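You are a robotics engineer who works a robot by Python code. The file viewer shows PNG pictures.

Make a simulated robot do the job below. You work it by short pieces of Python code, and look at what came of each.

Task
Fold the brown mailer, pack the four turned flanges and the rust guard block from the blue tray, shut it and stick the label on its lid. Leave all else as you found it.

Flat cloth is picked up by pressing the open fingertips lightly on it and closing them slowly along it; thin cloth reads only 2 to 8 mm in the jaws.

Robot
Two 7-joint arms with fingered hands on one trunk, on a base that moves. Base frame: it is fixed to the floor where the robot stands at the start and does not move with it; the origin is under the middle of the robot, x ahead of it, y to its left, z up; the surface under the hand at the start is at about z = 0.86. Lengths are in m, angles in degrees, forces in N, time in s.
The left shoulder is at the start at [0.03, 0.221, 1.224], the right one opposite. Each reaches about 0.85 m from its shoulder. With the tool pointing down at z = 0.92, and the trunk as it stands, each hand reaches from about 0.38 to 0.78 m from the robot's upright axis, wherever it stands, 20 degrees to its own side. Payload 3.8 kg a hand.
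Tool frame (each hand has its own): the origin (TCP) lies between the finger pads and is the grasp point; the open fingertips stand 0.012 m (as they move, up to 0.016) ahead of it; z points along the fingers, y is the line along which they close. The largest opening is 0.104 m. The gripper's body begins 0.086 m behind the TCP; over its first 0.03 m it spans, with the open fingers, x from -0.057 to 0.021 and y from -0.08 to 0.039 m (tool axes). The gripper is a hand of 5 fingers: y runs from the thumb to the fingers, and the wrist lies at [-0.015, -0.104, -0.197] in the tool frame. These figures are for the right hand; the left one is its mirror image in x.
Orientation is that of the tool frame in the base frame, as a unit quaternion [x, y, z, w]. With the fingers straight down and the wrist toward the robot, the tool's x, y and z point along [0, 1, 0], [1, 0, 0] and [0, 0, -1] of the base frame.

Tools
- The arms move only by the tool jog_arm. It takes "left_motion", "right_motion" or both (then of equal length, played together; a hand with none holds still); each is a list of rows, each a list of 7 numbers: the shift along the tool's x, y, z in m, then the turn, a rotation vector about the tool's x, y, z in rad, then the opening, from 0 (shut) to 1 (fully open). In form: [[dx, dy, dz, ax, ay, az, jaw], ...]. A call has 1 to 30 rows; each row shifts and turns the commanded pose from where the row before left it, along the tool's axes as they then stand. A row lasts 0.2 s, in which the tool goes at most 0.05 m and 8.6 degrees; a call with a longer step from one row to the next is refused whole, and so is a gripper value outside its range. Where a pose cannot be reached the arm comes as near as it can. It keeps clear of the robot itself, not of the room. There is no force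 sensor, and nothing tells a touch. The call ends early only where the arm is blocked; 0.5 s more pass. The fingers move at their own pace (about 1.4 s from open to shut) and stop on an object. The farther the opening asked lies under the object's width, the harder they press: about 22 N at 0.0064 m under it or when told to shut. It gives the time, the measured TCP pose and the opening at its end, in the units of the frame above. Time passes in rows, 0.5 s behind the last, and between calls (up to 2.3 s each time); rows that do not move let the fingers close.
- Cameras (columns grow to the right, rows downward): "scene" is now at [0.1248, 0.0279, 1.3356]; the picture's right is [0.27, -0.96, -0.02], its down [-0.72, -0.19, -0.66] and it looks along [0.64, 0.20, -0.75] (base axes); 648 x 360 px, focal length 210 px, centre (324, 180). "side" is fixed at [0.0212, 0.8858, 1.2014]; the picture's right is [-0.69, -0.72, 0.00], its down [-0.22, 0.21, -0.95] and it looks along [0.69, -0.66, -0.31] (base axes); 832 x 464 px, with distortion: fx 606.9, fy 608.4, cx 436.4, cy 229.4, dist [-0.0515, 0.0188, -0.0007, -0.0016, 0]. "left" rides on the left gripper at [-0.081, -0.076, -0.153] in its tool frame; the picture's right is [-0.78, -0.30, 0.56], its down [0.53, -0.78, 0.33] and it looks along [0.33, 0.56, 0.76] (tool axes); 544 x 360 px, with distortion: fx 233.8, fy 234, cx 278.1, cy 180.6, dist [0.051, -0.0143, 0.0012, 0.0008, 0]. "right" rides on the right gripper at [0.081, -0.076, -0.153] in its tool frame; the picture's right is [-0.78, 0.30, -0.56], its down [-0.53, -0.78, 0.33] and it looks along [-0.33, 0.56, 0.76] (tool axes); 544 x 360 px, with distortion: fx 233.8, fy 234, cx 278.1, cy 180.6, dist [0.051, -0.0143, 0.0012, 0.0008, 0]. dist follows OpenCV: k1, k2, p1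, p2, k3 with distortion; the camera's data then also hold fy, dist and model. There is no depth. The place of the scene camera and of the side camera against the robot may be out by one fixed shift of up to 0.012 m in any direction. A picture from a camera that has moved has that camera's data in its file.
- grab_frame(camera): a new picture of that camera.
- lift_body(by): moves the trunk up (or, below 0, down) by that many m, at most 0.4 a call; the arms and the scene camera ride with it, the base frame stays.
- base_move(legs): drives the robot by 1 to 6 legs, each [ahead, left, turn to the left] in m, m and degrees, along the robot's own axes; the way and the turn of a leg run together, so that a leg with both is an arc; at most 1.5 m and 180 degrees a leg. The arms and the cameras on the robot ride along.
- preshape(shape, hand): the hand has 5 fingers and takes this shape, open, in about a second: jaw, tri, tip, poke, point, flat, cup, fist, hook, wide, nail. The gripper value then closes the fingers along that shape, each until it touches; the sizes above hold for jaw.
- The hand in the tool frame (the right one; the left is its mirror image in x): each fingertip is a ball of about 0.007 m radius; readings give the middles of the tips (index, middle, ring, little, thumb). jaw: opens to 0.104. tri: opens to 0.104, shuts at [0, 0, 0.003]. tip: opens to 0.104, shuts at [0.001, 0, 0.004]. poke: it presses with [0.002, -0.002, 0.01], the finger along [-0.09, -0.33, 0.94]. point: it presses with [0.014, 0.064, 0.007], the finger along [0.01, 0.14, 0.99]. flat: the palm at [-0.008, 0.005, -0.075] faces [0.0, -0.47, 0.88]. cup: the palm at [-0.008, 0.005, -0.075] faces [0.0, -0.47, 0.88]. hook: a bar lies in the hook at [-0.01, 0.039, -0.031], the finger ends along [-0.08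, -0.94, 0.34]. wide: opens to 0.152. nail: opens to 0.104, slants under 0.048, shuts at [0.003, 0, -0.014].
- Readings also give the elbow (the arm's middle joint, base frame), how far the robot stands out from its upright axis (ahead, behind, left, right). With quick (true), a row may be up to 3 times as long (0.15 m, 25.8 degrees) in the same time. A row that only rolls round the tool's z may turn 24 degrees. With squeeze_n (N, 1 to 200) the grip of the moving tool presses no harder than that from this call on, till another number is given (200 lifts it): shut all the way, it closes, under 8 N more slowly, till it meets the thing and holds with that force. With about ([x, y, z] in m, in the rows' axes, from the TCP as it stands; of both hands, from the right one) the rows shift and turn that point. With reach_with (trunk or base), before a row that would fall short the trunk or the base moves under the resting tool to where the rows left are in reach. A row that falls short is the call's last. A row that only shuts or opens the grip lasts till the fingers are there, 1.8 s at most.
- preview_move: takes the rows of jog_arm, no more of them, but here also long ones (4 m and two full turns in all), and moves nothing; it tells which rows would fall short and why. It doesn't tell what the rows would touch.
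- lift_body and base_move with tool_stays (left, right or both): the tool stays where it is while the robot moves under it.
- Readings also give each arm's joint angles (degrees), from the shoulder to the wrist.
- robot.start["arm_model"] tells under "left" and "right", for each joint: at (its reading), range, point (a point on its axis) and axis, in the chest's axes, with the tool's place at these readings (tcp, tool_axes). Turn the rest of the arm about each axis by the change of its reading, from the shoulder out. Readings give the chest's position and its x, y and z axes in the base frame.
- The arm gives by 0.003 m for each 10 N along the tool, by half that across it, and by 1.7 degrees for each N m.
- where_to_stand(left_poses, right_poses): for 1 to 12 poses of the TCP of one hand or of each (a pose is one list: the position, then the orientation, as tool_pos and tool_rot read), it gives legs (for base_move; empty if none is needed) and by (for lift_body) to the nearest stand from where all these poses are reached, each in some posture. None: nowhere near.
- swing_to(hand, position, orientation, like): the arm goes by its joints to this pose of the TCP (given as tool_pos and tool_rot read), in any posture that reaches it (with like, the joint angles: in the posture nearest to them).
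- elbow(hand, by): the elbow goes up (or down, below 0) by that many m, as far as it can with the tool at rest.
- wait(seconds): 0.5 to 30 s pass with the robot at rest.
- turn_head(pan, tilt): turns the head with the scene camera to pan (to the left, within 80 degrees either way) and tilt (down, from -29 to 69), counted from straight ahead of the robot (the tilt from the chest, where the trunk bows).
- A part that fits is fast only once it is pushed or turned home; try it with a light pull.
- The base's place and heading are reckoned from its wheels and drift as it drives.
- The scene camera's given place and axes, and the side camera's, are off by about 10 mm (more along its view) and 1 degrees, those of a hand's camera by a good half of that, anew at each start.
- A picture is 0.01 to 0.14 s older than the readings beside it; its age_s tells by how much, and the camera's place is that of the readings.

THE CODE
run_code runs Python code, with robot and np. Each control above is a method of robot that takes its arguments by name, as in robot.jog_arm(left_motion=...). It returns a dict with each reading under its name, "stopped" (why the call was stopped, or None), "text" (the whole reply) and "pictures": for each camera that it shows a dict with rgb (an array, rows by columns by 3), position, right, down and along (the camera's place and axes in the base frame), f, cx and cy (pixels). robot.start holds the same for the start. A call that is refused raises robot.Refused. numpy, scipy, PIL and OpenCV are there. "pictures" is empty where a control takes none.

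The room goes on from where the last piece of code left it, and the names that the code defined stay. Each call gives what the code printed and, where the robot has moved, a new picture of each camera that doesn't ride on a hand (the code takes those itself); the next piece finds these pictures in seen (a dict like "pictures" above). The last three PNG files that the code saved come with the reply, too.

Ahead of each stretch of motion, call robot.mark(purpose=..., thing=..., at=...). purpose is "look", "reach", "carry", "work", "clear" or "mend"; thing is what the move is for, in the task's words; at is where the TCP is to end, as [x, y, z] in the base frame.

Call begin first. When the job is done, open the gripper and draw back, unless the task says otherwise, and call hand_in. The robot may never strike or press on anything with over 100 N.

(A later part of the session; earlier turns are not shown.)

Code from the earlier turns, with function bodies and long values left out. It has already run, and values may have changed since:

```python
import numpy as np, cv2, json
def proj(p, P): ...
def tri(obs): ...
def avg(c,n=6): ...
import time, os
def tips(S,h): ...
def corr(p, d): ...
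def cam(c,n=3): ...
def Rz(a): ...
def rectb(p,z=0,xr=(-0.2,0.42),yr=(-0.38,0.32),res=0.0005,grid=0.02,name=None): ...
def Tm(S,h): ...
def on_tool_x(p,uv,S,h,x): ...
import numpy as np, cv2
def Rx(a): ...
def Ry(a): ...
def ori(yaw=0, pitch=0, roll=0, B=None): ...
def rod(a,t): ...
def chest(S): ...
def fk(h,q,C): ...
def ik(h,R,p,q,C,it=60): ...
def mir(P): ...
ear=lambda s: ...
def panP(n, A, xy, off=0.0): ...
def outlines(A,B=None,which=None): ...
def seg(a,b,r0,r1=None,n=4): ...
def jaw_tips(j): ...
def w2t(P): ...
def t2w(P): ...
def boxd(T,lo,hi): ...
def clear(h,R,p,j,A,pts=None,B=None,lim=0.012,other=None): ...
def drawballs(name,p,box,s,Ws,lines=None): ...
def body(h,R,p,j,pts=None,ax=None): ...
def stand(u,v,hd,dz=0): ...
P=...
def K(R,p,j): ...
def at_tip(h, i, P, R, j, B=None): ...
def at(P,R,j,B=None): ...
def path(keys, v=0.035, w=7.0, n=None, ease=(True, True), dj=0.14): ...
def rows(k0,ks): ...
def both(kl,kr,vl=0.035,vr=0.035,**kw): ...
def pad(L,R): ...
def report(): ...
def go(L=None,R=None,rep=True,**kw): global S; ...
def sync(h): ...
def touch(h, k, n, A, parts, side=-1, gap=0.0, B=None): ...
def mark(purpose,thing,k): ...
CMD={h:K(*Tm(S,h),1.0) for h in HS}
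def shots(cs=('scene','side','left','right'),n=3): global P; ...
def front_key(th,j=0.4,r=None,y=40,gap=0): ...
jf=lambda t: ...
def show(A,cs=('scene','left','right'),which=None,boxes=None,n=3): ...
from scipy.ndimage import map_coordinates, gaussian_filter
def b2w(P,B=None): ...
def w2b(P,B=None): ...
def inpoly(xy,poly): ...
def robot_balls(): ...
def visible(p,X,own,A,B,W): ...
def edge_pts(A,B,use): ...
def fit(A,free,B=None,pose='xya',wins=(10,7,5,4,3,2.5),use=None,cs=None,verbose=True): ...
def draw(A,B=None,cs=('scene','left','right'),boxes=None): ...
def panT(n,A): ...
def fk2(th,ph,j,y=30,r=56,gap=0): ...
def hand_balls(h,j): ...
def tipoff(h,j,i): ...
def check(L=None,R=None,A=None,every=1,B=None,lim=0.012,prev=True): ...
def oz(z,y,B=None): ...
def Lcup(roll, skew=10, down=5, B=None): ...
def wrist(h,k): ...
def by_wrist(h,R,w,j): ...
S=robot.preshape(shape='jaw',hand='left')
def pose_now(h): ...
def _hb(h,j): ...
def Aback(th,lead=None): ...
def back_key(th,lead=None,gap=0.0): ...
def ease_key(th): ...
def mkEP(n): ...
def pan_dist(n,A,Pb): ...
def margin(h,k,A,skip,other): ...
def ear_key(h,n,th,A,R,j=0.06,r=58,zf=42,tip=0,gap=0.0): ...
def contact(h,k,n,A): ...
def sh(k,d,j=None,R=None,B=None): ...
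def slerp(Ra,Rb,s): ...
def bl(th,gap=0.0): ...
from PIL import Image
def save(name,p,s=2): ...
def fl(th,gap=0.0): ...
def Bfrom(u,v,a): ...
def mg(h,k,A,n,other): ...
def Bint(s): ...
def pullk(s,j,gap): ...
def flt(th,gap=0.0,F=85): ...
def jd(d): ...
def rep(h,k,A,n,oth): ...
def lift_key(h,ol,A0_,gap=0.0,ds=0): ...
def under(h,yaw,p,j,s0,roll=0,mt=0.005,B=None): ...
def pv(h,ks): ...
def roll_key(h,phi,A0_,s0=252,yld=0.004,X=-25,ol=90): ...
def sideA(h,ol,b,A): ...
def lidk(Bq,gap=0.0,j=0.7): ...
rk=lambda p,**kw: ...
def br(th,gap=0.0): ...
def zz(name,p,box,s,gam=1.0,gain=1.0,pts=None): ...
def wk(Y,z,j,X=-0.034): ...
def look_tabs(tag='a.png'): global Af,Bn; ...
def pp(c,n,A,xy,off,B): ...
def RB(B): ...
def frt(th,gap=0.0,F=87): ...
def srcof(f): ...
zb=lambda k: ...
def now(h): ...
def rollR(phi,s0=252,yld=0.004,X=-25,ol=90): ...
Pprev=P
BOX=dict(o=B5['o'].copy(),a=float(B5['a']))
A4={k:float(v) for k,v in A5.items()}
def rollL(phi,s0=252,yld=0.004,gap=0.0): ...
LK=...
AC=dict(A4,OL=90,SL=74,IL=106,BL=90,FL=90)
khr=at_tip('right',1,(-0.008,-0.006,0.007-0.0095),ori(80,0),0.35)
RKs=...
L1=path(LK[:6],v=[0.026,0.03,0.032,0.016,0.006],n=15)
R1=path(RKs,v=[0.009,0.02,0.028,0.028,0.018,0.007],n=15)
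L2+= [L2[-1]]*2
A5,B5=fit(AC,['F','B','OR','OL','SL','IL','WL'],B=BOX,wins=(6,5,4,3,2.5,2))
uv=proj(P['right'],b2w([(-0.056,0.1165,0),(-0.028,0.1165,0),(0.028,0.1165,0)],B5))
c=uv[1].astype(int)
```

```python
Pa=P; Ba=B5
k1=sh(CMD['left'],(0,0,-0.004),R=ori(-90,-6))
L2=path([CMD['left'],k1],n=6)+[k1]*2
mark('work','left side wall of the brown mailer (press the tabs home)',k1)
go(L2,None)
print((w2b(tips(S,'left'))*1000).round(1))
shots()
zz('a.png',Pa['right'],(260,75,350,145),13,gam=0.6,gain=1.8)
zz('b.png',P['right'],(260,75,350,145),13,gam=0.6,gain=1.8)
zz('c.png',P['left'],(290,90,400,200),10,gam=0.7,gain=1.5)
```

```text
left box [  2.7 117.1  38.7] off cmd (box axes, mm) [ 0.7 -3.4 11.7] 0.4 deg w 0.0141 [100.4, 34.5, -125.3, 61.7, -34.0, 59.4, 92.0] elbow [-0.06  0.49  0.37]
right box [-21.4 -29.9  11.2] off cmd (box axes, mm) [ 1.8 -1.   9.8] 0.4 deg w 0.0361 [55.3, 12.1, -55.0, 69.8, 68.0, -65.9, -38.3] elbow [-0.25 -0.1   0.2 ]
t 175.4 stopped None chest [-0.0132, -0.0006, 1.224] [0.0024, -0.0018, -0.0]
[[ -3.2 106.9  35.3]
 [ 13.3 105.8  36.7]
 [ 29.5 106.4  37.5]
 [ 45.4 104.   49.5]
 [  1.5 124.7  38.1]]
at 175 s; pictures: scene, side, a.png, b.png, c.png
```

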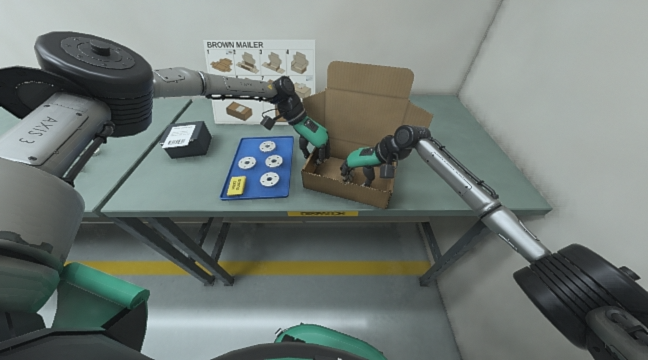

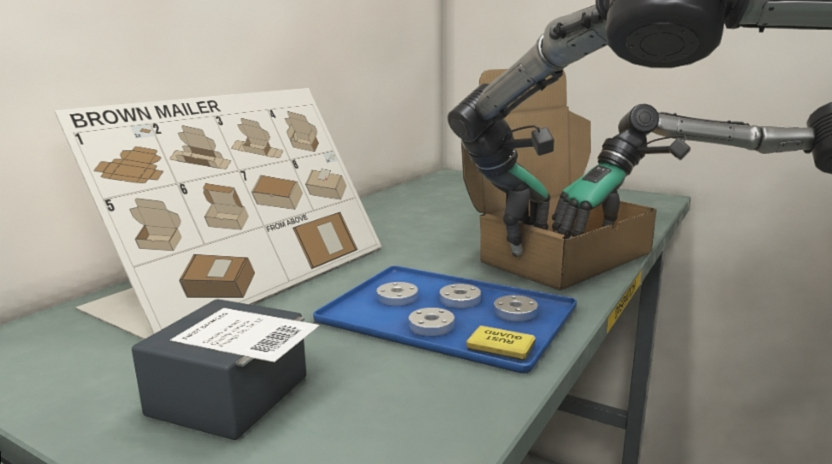

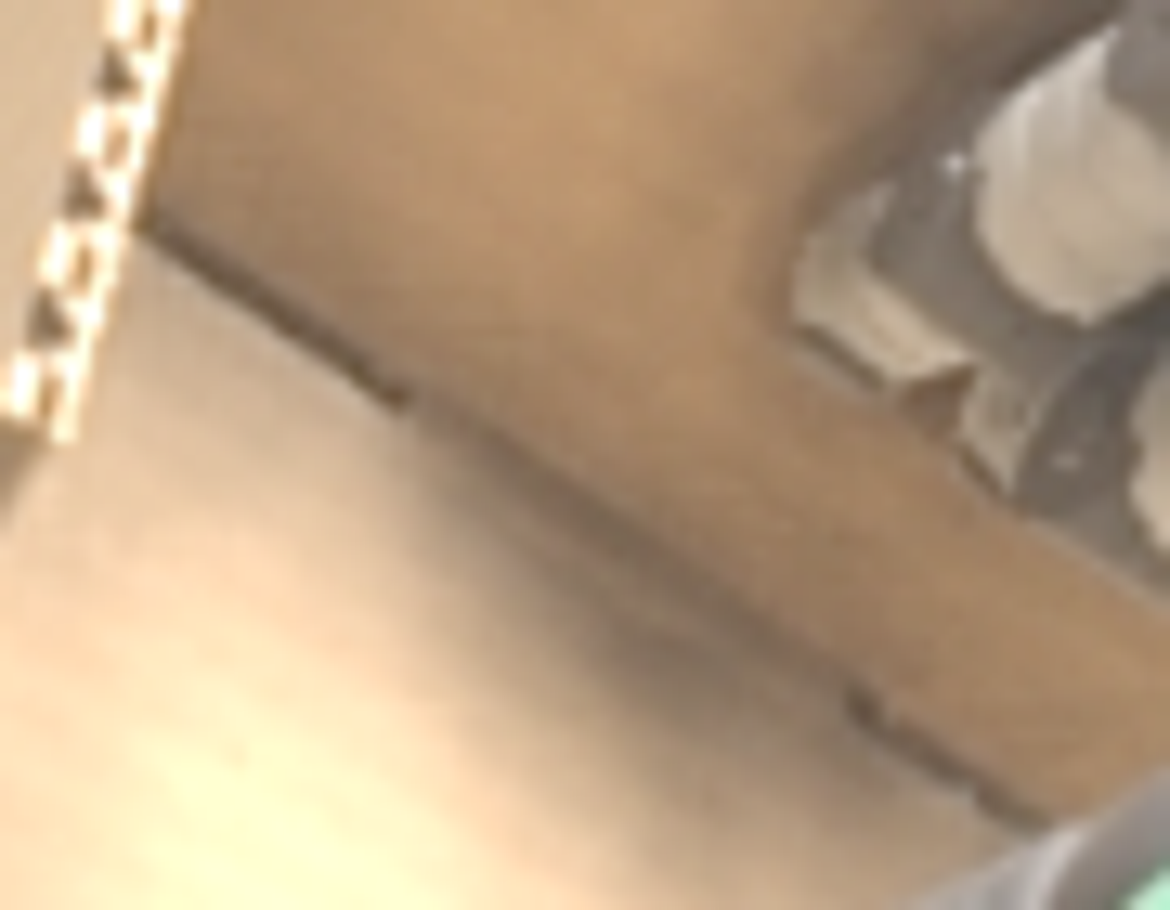

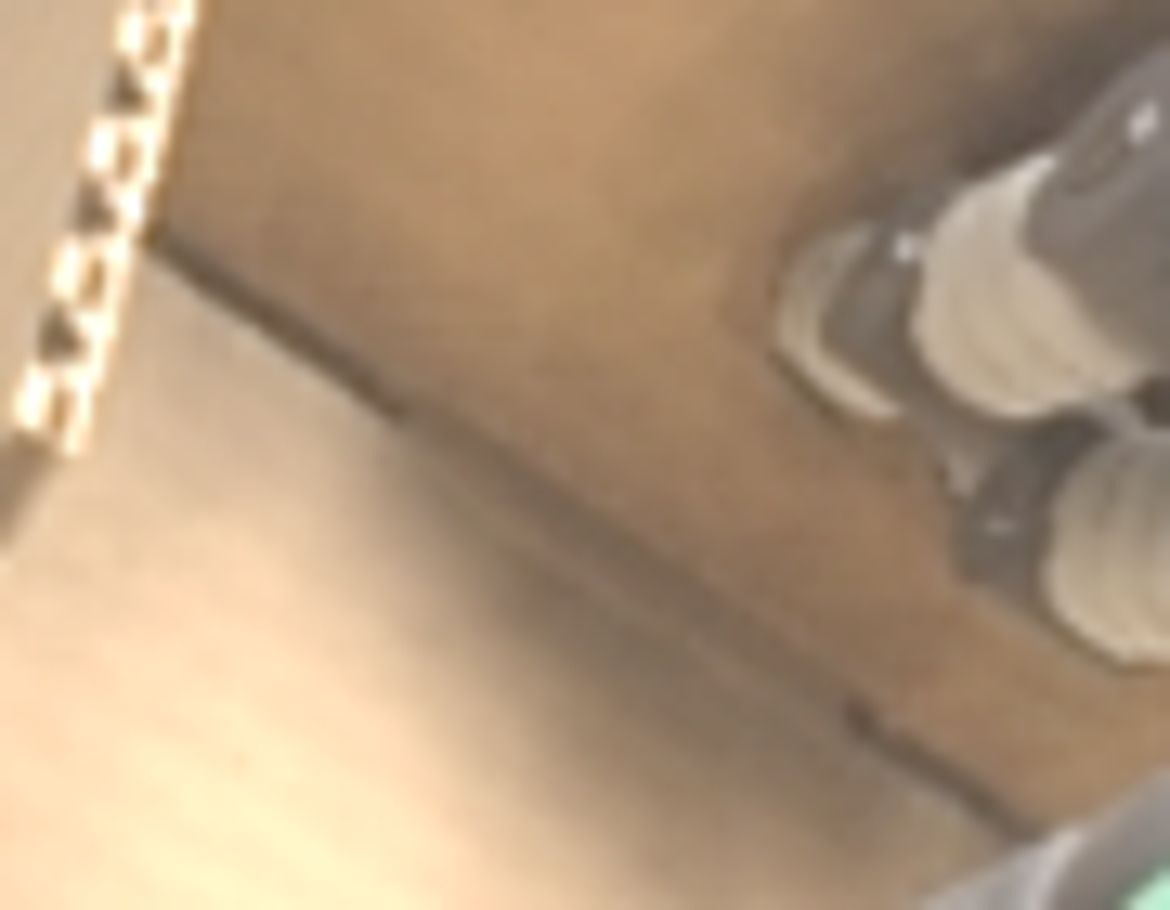

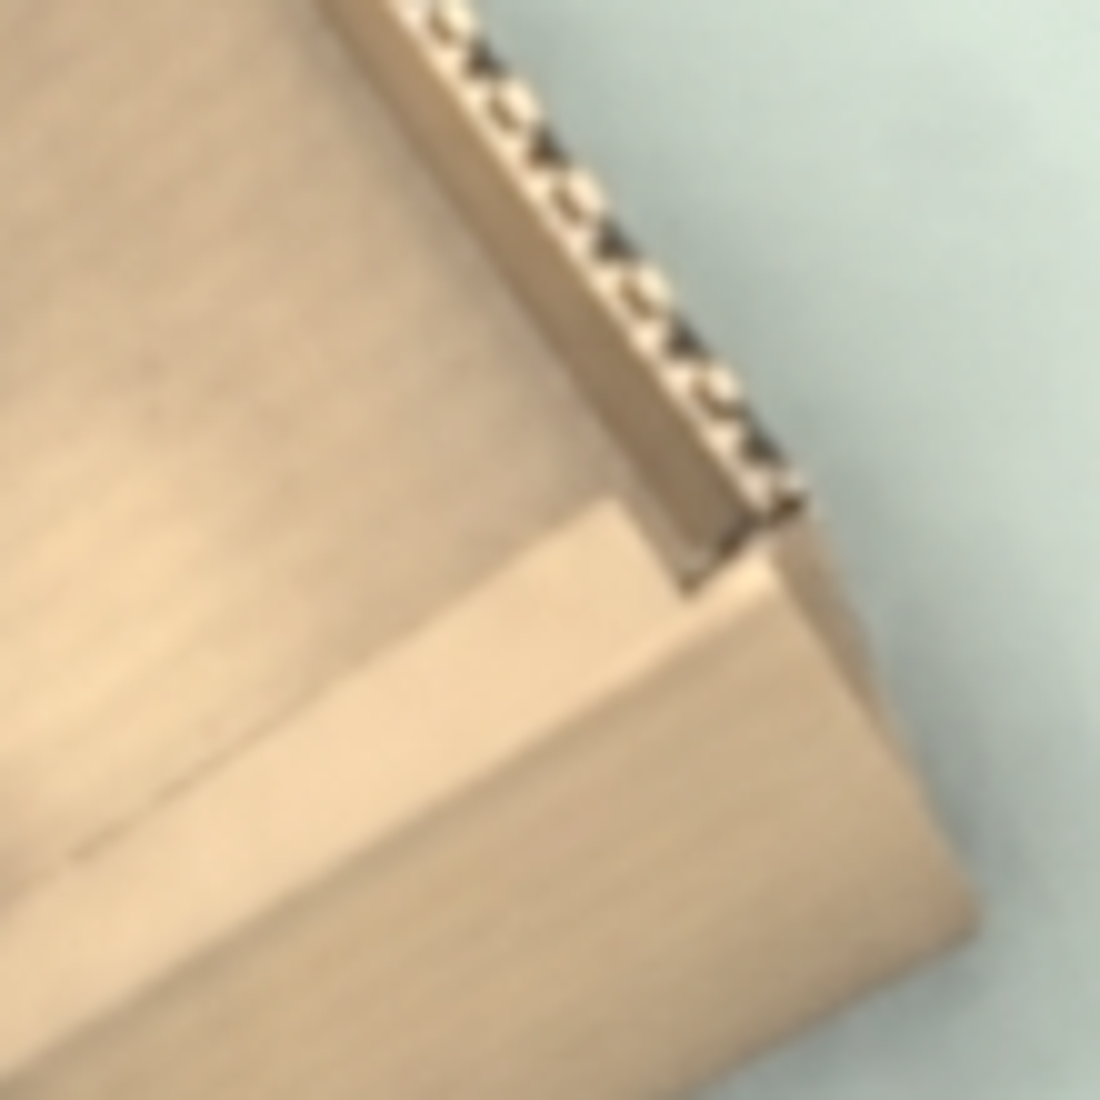

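```python
Pb_=P
k1=sh(CMD['left'],(0,0.001,-0.006))
L2=path([CMD['left'],k1],n=4)+[k1]
mark('work','left side wall of the brown mailer (press the tabs home)',k1)
go(L2,None)
print((w2b(tips(S,'left'))*1000).round(1))
shots(n=6)
zz('b.png',P['right'],(260,75,350,145),13,gam=0.6,gain=1.8)
zz('c.png',P['left'],(290,90,400,200),10,gam=0.7,gain=1.5)
```

```text
left box [  1.7 116.6  37.7] off cmd (box axes, mm) [-0.3 -4.9 16.7] 0.8 deg w 0.0147 [100.0, 34.5, -125.1, 61.4, -34.0, 59.2, 91.6] elbow [-0.06  0.5   0.37]
right box [-23.4 -29.1  10.2] off cmd (box axes, mm) [-0.2 -0.1  8.8] 0.4 deg w 0.0372 [55.3, 12.1, -55.0, 69.7, 67.9, -65.9, -38.3] elbow [-0.25 -0.1   0.19]
t 176.9 stopped None chest [-0.0135, -0.0006, 1.2249] [0.0024, -0.0018, -0.0]
[[ -4.3 106.4  34.3]
 [ 12.  104.8  34.1]
 [ 28.5 105.8  36.7]
 [ 44.2 103.4  48.8]
 [  0.5 124.7  38.3]]
at 177 s; pictures: scene, side, b.png, c.png
```

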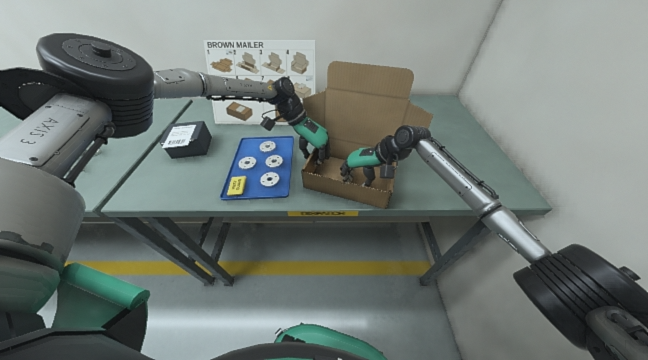

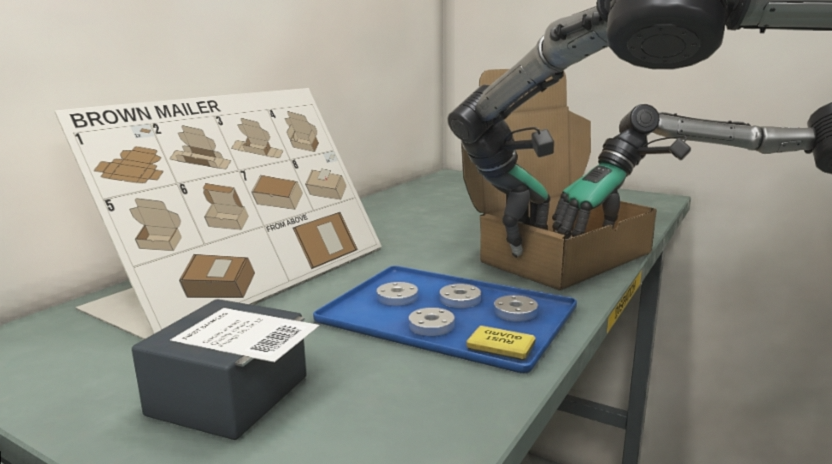

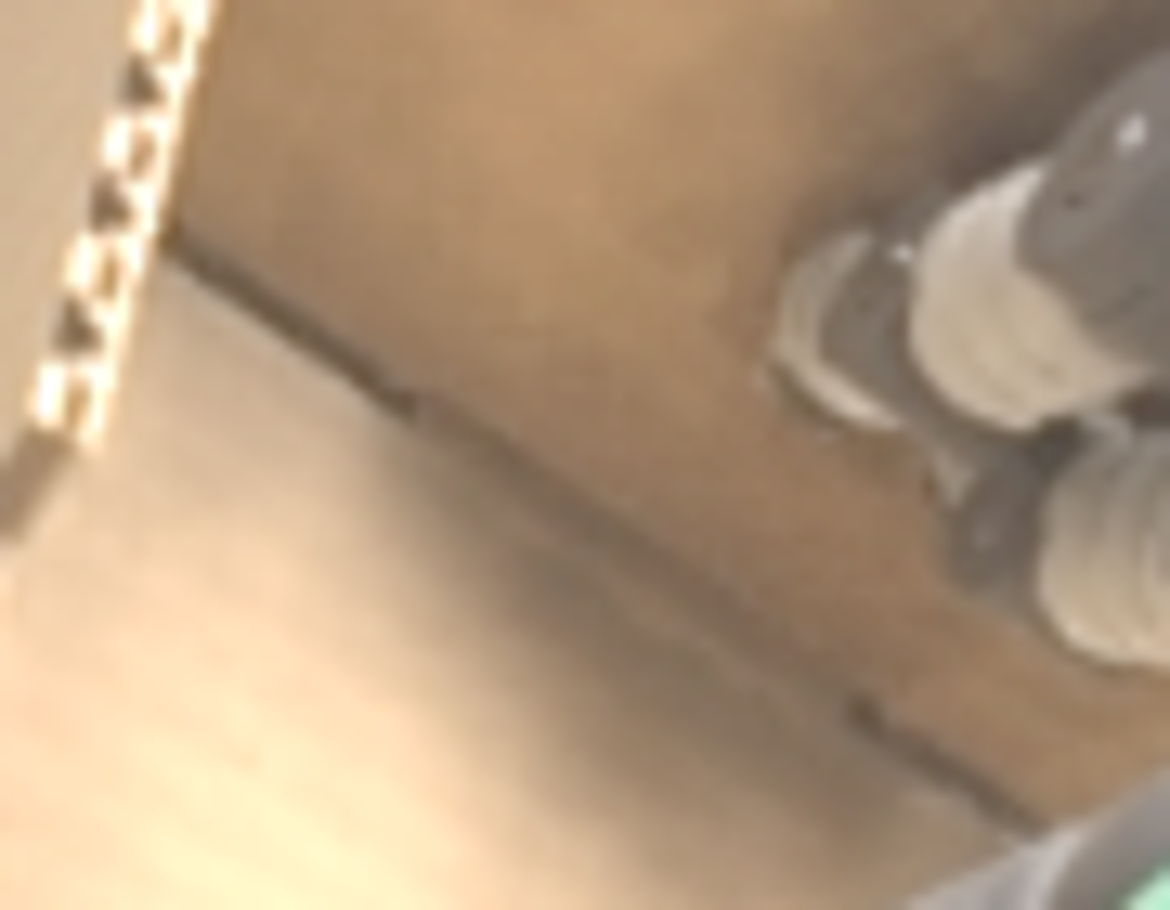

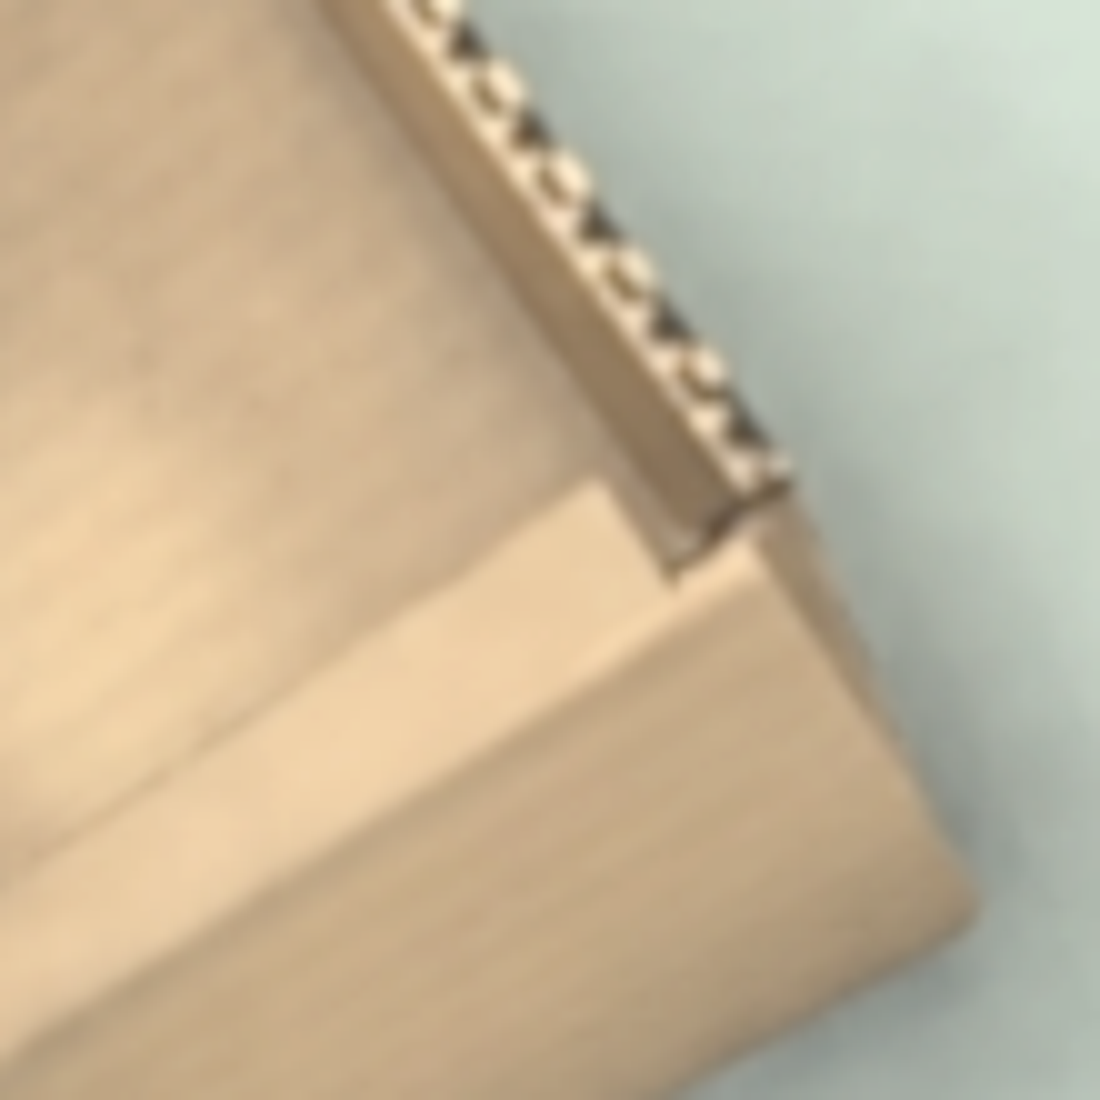

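```python
k0=CMD['left']
L2=[sh(k0,(0,0,0.001),j=0.08),sh(k0,(0,0,0.003),j=0.16),sh(k0,(0,0,0.006),j=0.24,R=ori(-90,-5)),sh(k0,(0,-0.001,0.010),j=0.32,R=ori(-90,-3)),sh(k0,(0,-0.002,0.013),j=0.38,R=ori(-90,-2))]
mark('clear','left side wall of the brown mailer',L2[-1])
go(L2,None)
print((w2b(tips(S,'left'))*1000).round(1))
shots(n=4)
zz('b.png',P['right'],(260,75,350,145),13,gam=0.6,gain=1.8)
zz('a.png',P['right'],(220,0,460,200),5,gam=0.7,gain=1.5)
zz('c.png',P['left'],(290,90,400,200),10,gam=0.7,gain=1.5)
```

```text
left box [  2.  118.6  36.3] off cmd (box axes, mm) [-0.  -0.9  2.3] 0.2 deg w 0.0404 [98.2, 36.0, -123.0, 60.5, -31.8, 60.3, 89.0] elbow [-0.06  0.5   0.36]
right box [-21.4 -28.5  12.1] off cmd (box axes, mm) [ 1.8  0.4 10.7] 0.4 deg w 0.0355 [55.4, 12.1, -55.0, 69.9, 68.0, -66.0, -38.2] elbow [-0.25 -0.1   0.2 ]
t 179.2 stopped None chest [-0.0112, -0.0004, 1.2252] [0.0024, -0.0018, -0.0]
[[ -3.6  91.2  30.4]
 [ 13.3  92.8  31.5]
 [ 28.7  90.7  35.3]
 [ 44.9  89.9  46.9]
 [  1.8 146.2  34.3]]
at 179 s; pictures: scene, side, b.png, a.png, c.png
```

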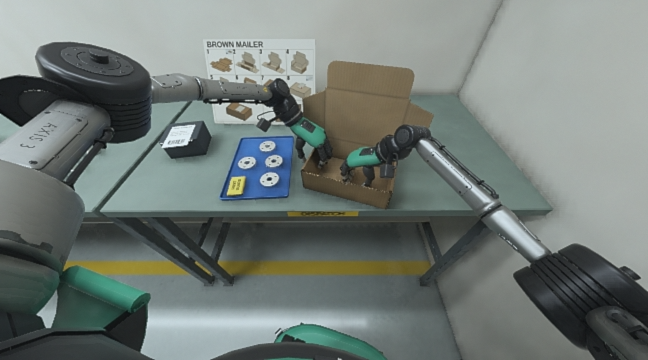

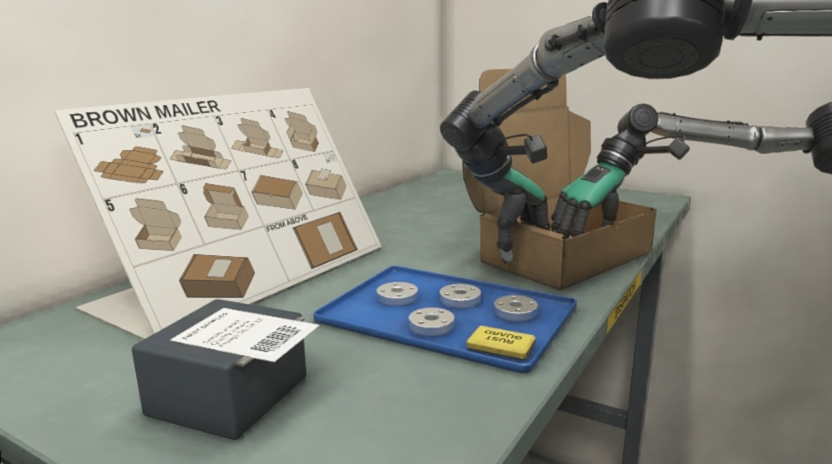

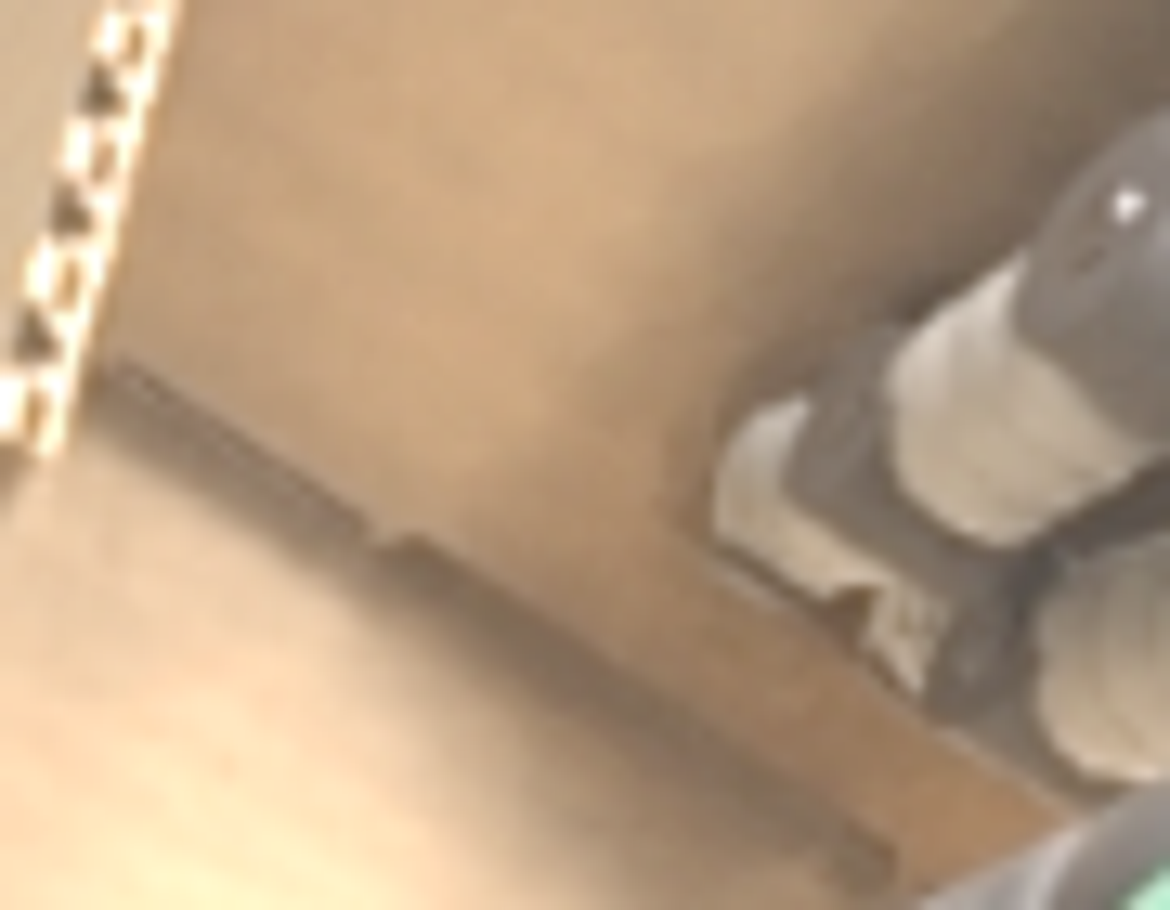

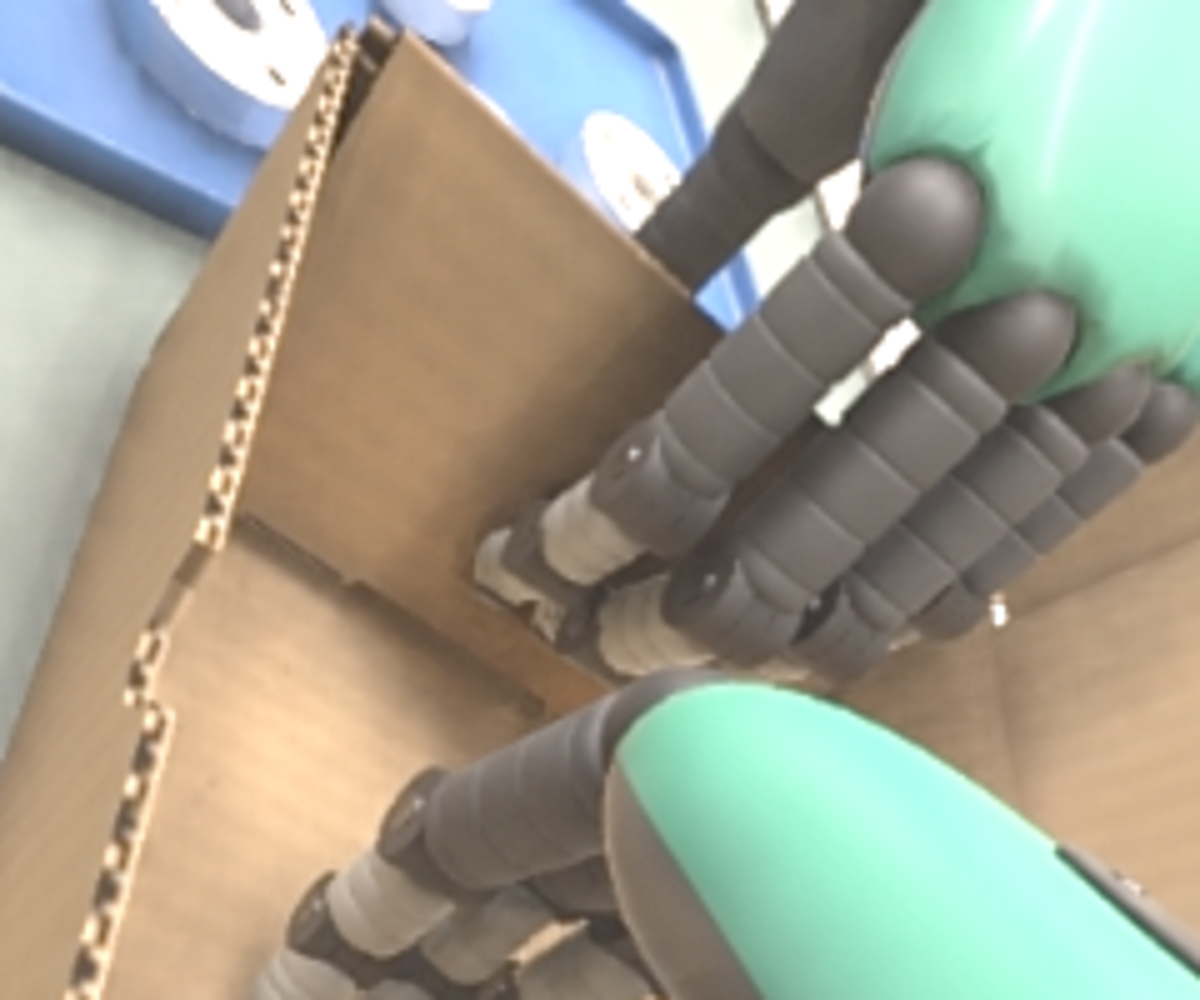

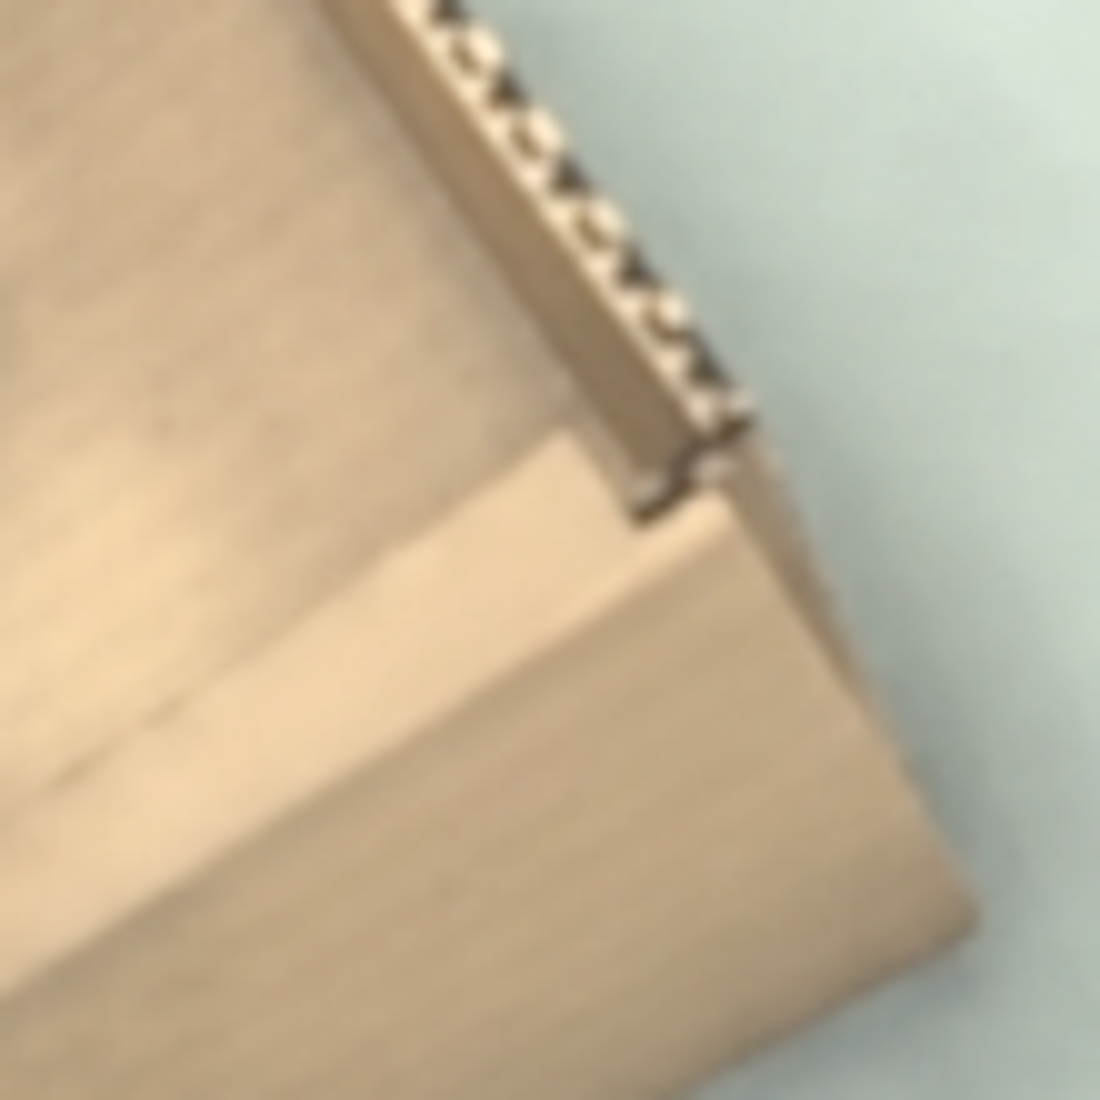

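```python
import matplotlib; matplotlib.use('Agg')
import matplotlib.pyplot as plt
def prof(p,Bx,sg,X0,X1,Ys,z=0):
    g=p['rgb'].astype(float); out=[]
    Xs=np.linspace(X0,X1,40)
    for Y in Ys:
        uv=proj(p,b2w(np.c_[Xs,np.full(40,sg*Y),np.full(40,z)]/1000,Bx))
        out.append([map_coordinates(g[...,c],[uv[:,1],uv[:,0]],order=1).mean() for c in range(3)])
    return np.array(out)
Ys=np.arange(85,135,0.25)
fig,ax=plt.subplots(4,2,figsize=(15,13))
for r,(nm,p,sg,Bx) in enumerate([('L 15N',Pa['right'],1,Ba),('L 30N',Pb_['right'],1,Ba),('L open',P['right'],1,Ba),('R closed',Pprev['left'],-1,BOX)]):
    for (X0,X1,l) in [(-45,-31,'tab f'),(-22,-8,'mid f'),(5,22,'mid b'),(33,42,'tab b')]:
        q=prof(p,Bx,sg,X0,X1,Ys); ax[r,0].plot(Ys,q.mean(1),label=l); ax[r,1].plot(Ys,q[:,0]/q[:,2],label=l)
    ax[r,0].set_title(nm); ax[r,0].legend(); ax[r,0].grid(); ax[r,1].grid()
    print(nm,(w2b(np.array(p['position']),Bx)*1000).round(0))
plt.tight_layout(); plt.savefig('a.png',dpi=80)
```

```text
Traceback (most recent call last):
  File "code150", line 2, in <module>
    import matplotlib; matplotlib.use('Agg')
    ^^^^^^^^^^^^^^^^^
ModuleNotFoundError: No module named 'matplotlib'
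at 179 s; pictures: none, as the robot has not moved
```

```python
def strip(p,Bx,sg,Y0=100,Y1=128,X0=-62,X1=48,s=11):
    g=p['rgb'].astype(np.float32); Xs=np.arange(X0,X1,1/s); Ys=np.arange(Y1,Y0,-1/s)
    XX,YY=np.meshgrid(Xs,Ys); uv=proj(p,b2w(np.c_[XX.ravel(),sg*YY.ravel(),np.zeros(XX.size)]/1000,Bx)).reshape(*XX.shape,2).astype(np.float32)
    im=cv2.remap(g,uv[...,0],uv[...,1],cv2.INTER_CUBIC)
    im=cv2.blur(im,(25,1))
    im=(np.clip(im/np.percentile(im,97),0,1)**0.7*255).astype(np.uint8).copy()
    for Y in range(int(Y0/5+1)*5,int(Y1),5):
        v=int((Y1-Y)*s); cv2.line(im,(0,v),(15,v),(0,0,255),1); cv2.putText(im,str(Y),(17,v+4),0,0.4,(0,0,255),1)
    return im
ims=[strip(Pa['right'],Ba,1),strip(Pb_['right'],Ba,1),strip(P['right'],Ba,1,85,113),strip(Pprev['left'],BOX,-1)]
Image.fromarray(np.concatenate(ims,0)).save('a.png')
for nm,p,Bx in [('L',Pa['right'],Ba),('R',Pprev['left'],BOX)]: print(nm,(w2b(np.array(p['position']),Bx)*1000).round(0))
```

```text
L [-112.  -88.  159.]
R [-107.   74.  157.]
at 179 s; pictures: a.png
```

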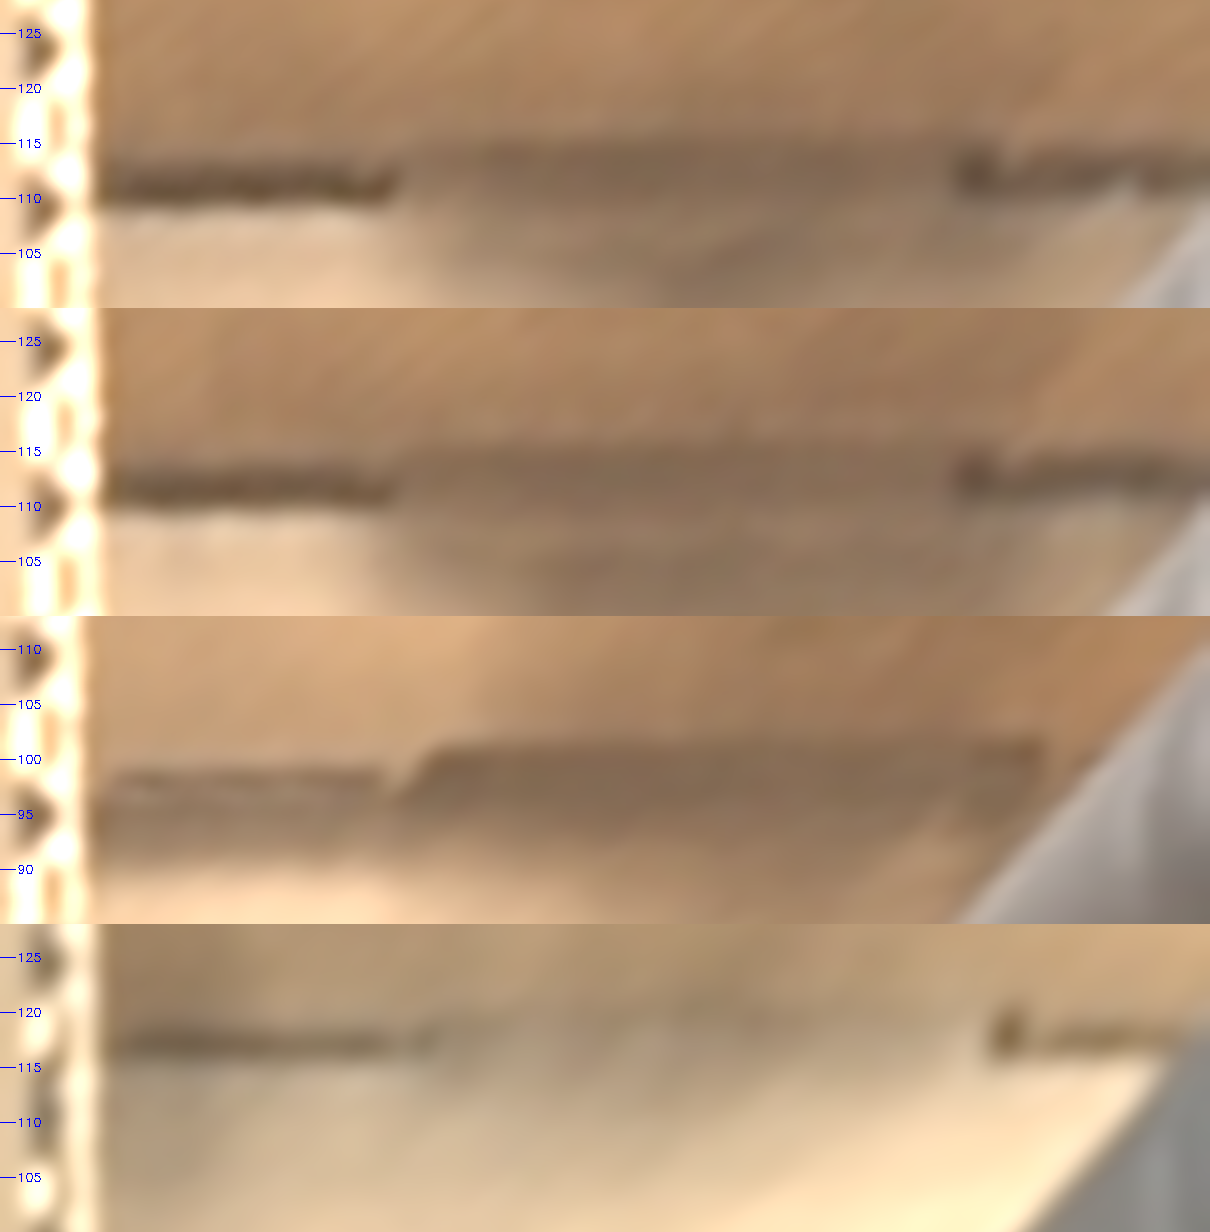

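```python
def findpics(o,path,depth=0,out=None):
    out=[] if out is None else out
    if isinstance(o,dict):
        if 'rgb' in o and 'position' in o: out.append((path,o))
        elif depth<3:
            for k,v in o.items(): findpics(v,path+'/'+str(k),depth+1,out)
    elif isinstance(o,(list,tuple)) and depth<3 and len(o)<50:
        for i,v in enumerate(o): findpics(v,path+'/%d'%i,depth+1,out)
    return out
allp=[]; ids=set()
for k,v in list(globals().items()):
    if k.startswith('_') or k in('allp',): continue
    for pth,o in findpics(v,k):
        if id(o) in ids: continue
        ids.add(id(o)); allp.append((pth,o))
for pth,o in allp:
    if o['rgb'].shape[1]==544: print(pth,np.round(o['position'],3),np.round(o['along'],2))
import glob; print(glob.glob('*'))
```

```text
pics/left [0.333 0.276 1.198] [ 0.56  0.33 -0.76]
pics/right [0.382 0.004 1.195] [ 0.56 -0.33 -0.76]
P0/left [0.337 0.282 1.19 ] [ 0.55  0.34 -0.77]
P0/right [0.387 0.002 1.19 ] [ 0.56 -0.33 -0.76]
p [0.447 0.161 1.02 ] [ 0.41 -0.5  -0.76]
P/left [0.483 0.273 1.048] [ 0.32 -0.53 -0.78]
P/right [0.434 0.001 1.023] [ 0.45  0.47 -0.76]
raw1/left [0.448 0.092 0.994] [ 0.75 -0.48 -0.45]
raw1/right [ 0.253 -0.049  0.876] [0.99 0.   0.11]
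G/v/Pprev/right [ 0.427 -0.127  1.036] [ 0.36  0.64 -0.68]
G/v/Pa/left [0.485 0.292 1.04 ] [ 0.32 -0.64 -0.7 ]
G/v/Pa/right [ 0.434 -0.     1.022] [ 0.45  0.47 -0.76]
G/v/Pb_/left [0.483 0.262 1.054] [ 0.33 -0.48 -0.81]
G/v/Pb_/right [ 0.433 -0.     1.022] [ 0.45  0.48 -0.76]
['now.json', 'r.png', 'lib3.py', 'rs.png', 'rd.png', 'a.png', 'c.png', 'l.png', 'card.png', 'lib2.py', 'printed.txt', 'pics', 'lib1.py', 'b.png', 'rr.png']
at 179 s; pictures: none, as the robot has not moved
```

```python
print(open('pics/1191_left.json').read()[:800]); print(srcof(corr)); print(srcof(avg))
IDX=[]
for f_ in glob.glob('pics/*.json'):
    b_=os.path.basename(f_)[:-5]; n_,c_=b_.split('_'); IDX.append((int(n_),c_,json.load(open(f_))))
IDX.sort(key=lambda t:t[0])
def groups(cn):
    out=[]
    for n_,c_,d in IDX:
        if c_!=cn: continue
        if out and n_-out[-1][-1][0]==1: out[-1].append((n_,d))
        else: out.append([(n_,d)])
    return out
GL,GR=groups('left'),groups('right')
for nm,Gs in (('L',GL),('R',GR)):
    print(nm,len(Gs))
    for i,g_ in enumerate(Gs): print(i,g_[0][0],len(g_),np.round(g_[0][1]['position'],3),end=' | ')
    print()
```

```text
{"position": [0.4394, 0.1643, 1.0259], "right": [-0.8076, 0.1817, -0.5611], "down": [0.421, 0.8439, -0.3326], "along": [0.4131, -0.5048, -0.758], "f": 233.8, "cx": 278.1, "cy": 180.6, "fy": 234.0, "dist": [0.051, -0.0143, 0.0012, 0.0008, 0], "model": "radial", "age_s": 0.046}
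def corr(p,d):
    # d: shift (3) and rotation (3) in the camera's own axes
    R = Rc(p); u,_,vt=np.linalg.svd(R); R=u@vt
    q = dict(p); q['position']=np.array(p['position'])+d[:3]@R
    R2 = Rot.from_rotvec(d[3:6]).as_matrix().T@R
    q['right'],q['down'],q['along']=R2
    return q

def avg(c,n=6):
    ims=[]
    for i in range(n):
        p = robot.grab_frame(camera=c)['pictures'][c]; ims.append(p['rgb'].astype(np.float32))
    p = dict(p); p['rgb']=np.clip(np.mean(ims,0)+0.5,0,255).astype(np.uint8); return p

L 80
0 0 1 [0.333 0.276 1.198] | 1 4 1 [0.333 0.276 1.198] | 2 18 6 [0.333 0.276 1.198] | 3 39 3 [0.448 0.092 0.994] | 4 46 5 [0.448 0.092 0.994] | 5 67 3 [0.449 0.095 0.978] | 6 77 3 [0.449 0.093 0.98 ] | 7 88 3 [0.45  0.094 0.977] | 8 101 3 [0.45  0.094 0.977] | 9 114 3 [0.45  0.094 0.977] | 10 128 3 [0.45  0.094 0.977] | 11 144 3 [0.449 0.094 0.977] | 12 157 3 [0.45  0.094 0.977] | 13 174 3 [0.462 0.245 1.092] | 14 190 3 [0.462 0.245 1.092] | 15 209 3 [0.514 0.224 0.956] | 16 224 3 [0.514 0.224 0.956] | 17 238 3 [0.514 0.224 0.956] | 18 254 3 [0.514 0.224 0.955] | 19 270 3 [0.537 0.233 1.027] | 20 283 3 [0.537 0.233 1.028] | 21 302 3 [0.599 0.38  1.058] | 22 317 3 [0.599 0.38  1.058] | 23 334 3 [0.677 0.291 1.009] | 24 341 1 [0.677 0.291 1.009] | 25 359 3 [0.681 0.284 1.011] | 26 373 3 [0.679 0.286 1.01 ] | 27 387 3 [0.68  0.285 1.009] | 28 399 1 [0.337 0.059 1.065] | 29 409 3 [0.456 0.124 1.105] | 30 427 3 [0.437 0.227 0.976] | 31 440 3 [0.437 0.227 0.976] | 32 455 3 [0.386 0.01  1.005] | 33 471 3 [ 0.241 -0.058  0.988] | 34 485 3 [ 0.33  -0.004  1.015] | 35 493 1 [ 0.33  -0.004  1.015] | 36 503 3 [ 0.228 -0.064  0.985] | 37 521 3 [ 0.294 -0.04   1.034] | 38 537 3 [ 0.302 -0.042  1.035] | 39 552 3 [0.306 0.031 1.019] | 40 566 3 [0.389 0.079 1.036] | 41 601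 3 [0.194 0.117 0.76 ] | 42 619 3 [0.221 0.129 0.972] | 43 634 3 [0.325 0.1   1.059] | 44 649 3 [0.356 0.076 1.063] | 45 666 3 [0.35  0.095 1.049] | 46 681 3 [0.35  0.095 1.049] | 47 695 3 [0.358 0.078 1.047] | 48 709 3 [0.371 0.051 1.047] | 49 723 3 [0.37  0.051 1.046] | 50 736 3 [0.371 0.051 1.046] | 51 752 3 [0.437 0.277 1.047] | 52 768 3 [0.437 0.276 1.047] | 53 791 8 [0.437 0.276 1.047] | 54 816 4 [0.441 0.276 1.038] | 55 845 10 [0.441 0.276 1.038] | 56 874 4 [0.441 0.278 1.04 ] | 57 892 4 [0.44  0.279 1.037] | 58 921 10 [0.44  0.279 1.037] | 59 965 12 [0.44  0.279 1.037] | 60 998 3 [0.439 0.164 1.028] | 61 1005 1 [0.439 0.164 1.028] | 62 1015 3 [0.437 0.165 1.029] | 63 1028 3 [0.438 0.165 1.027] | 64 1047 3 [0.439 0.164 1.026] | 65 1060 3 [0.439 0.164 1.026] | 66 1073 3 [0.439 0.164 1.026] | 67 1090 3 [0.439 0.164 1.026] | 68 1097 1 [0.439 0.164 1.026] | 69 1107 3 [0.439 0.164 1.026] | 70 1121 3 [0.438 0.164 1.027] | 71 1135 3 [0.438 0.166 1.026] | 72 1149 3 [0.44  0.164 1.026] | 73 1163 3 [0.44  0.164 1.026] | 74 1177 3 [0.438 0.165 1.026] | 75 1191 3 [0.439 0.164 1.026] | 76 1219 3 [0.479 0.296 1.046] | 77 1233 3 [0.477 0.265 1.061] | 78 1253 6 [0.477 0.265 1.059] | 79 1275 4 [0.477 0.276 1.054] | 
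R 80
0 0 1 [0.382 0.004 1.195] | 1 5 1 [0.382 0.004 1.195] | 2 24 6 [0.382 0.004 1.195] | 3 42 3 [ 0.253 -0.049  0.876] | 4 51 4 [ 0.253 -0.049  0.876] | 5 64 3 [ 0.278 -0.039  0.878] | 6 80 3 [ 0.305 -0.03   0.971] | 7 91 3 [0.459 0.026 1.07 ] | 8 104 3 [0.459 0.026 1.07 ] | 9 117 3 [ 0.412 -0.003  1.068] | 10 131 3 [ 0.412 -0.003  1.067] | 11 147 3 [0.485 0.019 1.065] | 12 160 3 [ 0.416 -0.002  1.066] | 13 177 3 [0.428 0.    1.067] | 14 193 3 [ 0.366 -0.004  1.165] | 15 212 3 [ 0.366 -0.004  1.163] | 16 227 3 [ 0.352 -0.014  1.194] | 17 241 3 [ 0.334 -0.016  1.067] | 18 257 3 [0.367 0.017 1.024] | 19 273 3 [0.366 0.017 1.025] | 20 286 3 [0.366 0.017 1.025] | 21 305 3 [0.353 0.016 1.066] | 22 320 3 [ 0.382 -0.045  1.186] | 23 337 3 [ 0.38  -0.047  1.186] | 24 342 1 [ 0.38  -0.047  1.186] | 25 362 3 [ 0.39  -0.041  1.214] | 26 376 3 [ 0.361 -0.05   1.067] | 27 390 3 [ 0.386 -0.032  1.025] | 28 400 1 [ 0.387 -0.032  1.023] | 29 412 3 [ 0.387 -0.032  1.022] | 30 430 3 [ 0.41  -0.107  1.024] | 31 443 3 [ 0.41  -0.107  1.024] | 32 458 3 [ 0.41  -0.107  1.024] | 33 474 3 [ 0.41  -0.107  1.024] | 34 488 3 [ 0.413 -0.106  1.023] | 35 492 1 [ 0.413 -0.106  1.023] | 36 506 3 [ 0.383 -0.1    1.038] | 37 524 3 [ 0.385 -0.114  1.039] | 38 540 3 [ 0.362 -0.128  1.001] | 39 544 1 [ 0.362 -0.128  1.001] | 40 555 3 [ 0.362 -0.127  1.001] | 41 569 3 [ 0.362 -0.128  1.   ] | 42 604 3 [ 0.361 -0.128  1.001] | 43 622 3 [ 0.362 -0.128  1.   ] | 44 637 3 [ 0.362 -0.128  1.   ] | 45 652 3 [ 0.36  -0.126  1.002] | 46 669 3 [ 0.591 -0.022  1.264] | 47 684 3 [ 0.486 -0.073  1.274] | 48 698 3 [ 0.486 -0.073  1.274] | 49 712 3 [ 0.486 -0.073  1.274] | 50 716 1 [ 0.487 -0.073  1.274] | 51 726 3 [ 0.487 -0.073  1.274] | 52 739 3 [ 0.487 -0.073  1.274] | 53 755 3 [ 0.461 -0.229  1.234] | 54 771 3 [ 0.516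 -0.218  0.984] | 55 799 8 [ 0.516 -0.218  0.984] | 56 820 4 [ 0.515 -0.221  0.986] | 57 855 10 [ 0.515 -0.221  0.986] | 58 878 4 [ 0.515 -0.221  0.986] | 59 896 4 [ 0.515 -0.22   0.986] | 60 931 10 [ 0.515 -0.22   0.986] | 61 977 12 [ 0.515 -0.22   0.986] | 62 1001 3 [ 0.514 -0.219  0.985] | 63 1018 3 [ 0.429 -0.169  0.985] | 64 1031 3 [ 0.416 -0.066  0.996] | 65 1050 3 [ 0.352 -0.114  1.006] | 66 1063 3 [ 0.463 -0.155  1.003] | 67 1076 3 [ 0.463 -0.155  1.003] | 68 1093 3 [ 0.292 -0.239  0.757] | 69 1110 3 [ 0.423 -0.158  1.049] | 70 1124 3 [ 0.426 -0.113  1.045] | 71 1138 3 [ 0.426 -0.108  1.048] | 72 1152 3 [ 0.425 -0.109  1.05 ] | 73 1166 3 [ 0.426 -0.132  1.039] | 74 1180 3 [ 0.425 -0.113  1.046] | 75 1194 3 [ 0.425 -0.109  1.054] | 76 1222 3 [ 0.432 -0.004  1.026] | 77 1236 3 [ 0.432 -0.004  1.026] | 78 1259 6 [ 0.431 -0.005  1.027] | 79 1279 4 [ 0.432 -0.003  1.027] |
at 179 s; pictures: none, as the robot has not moved
```

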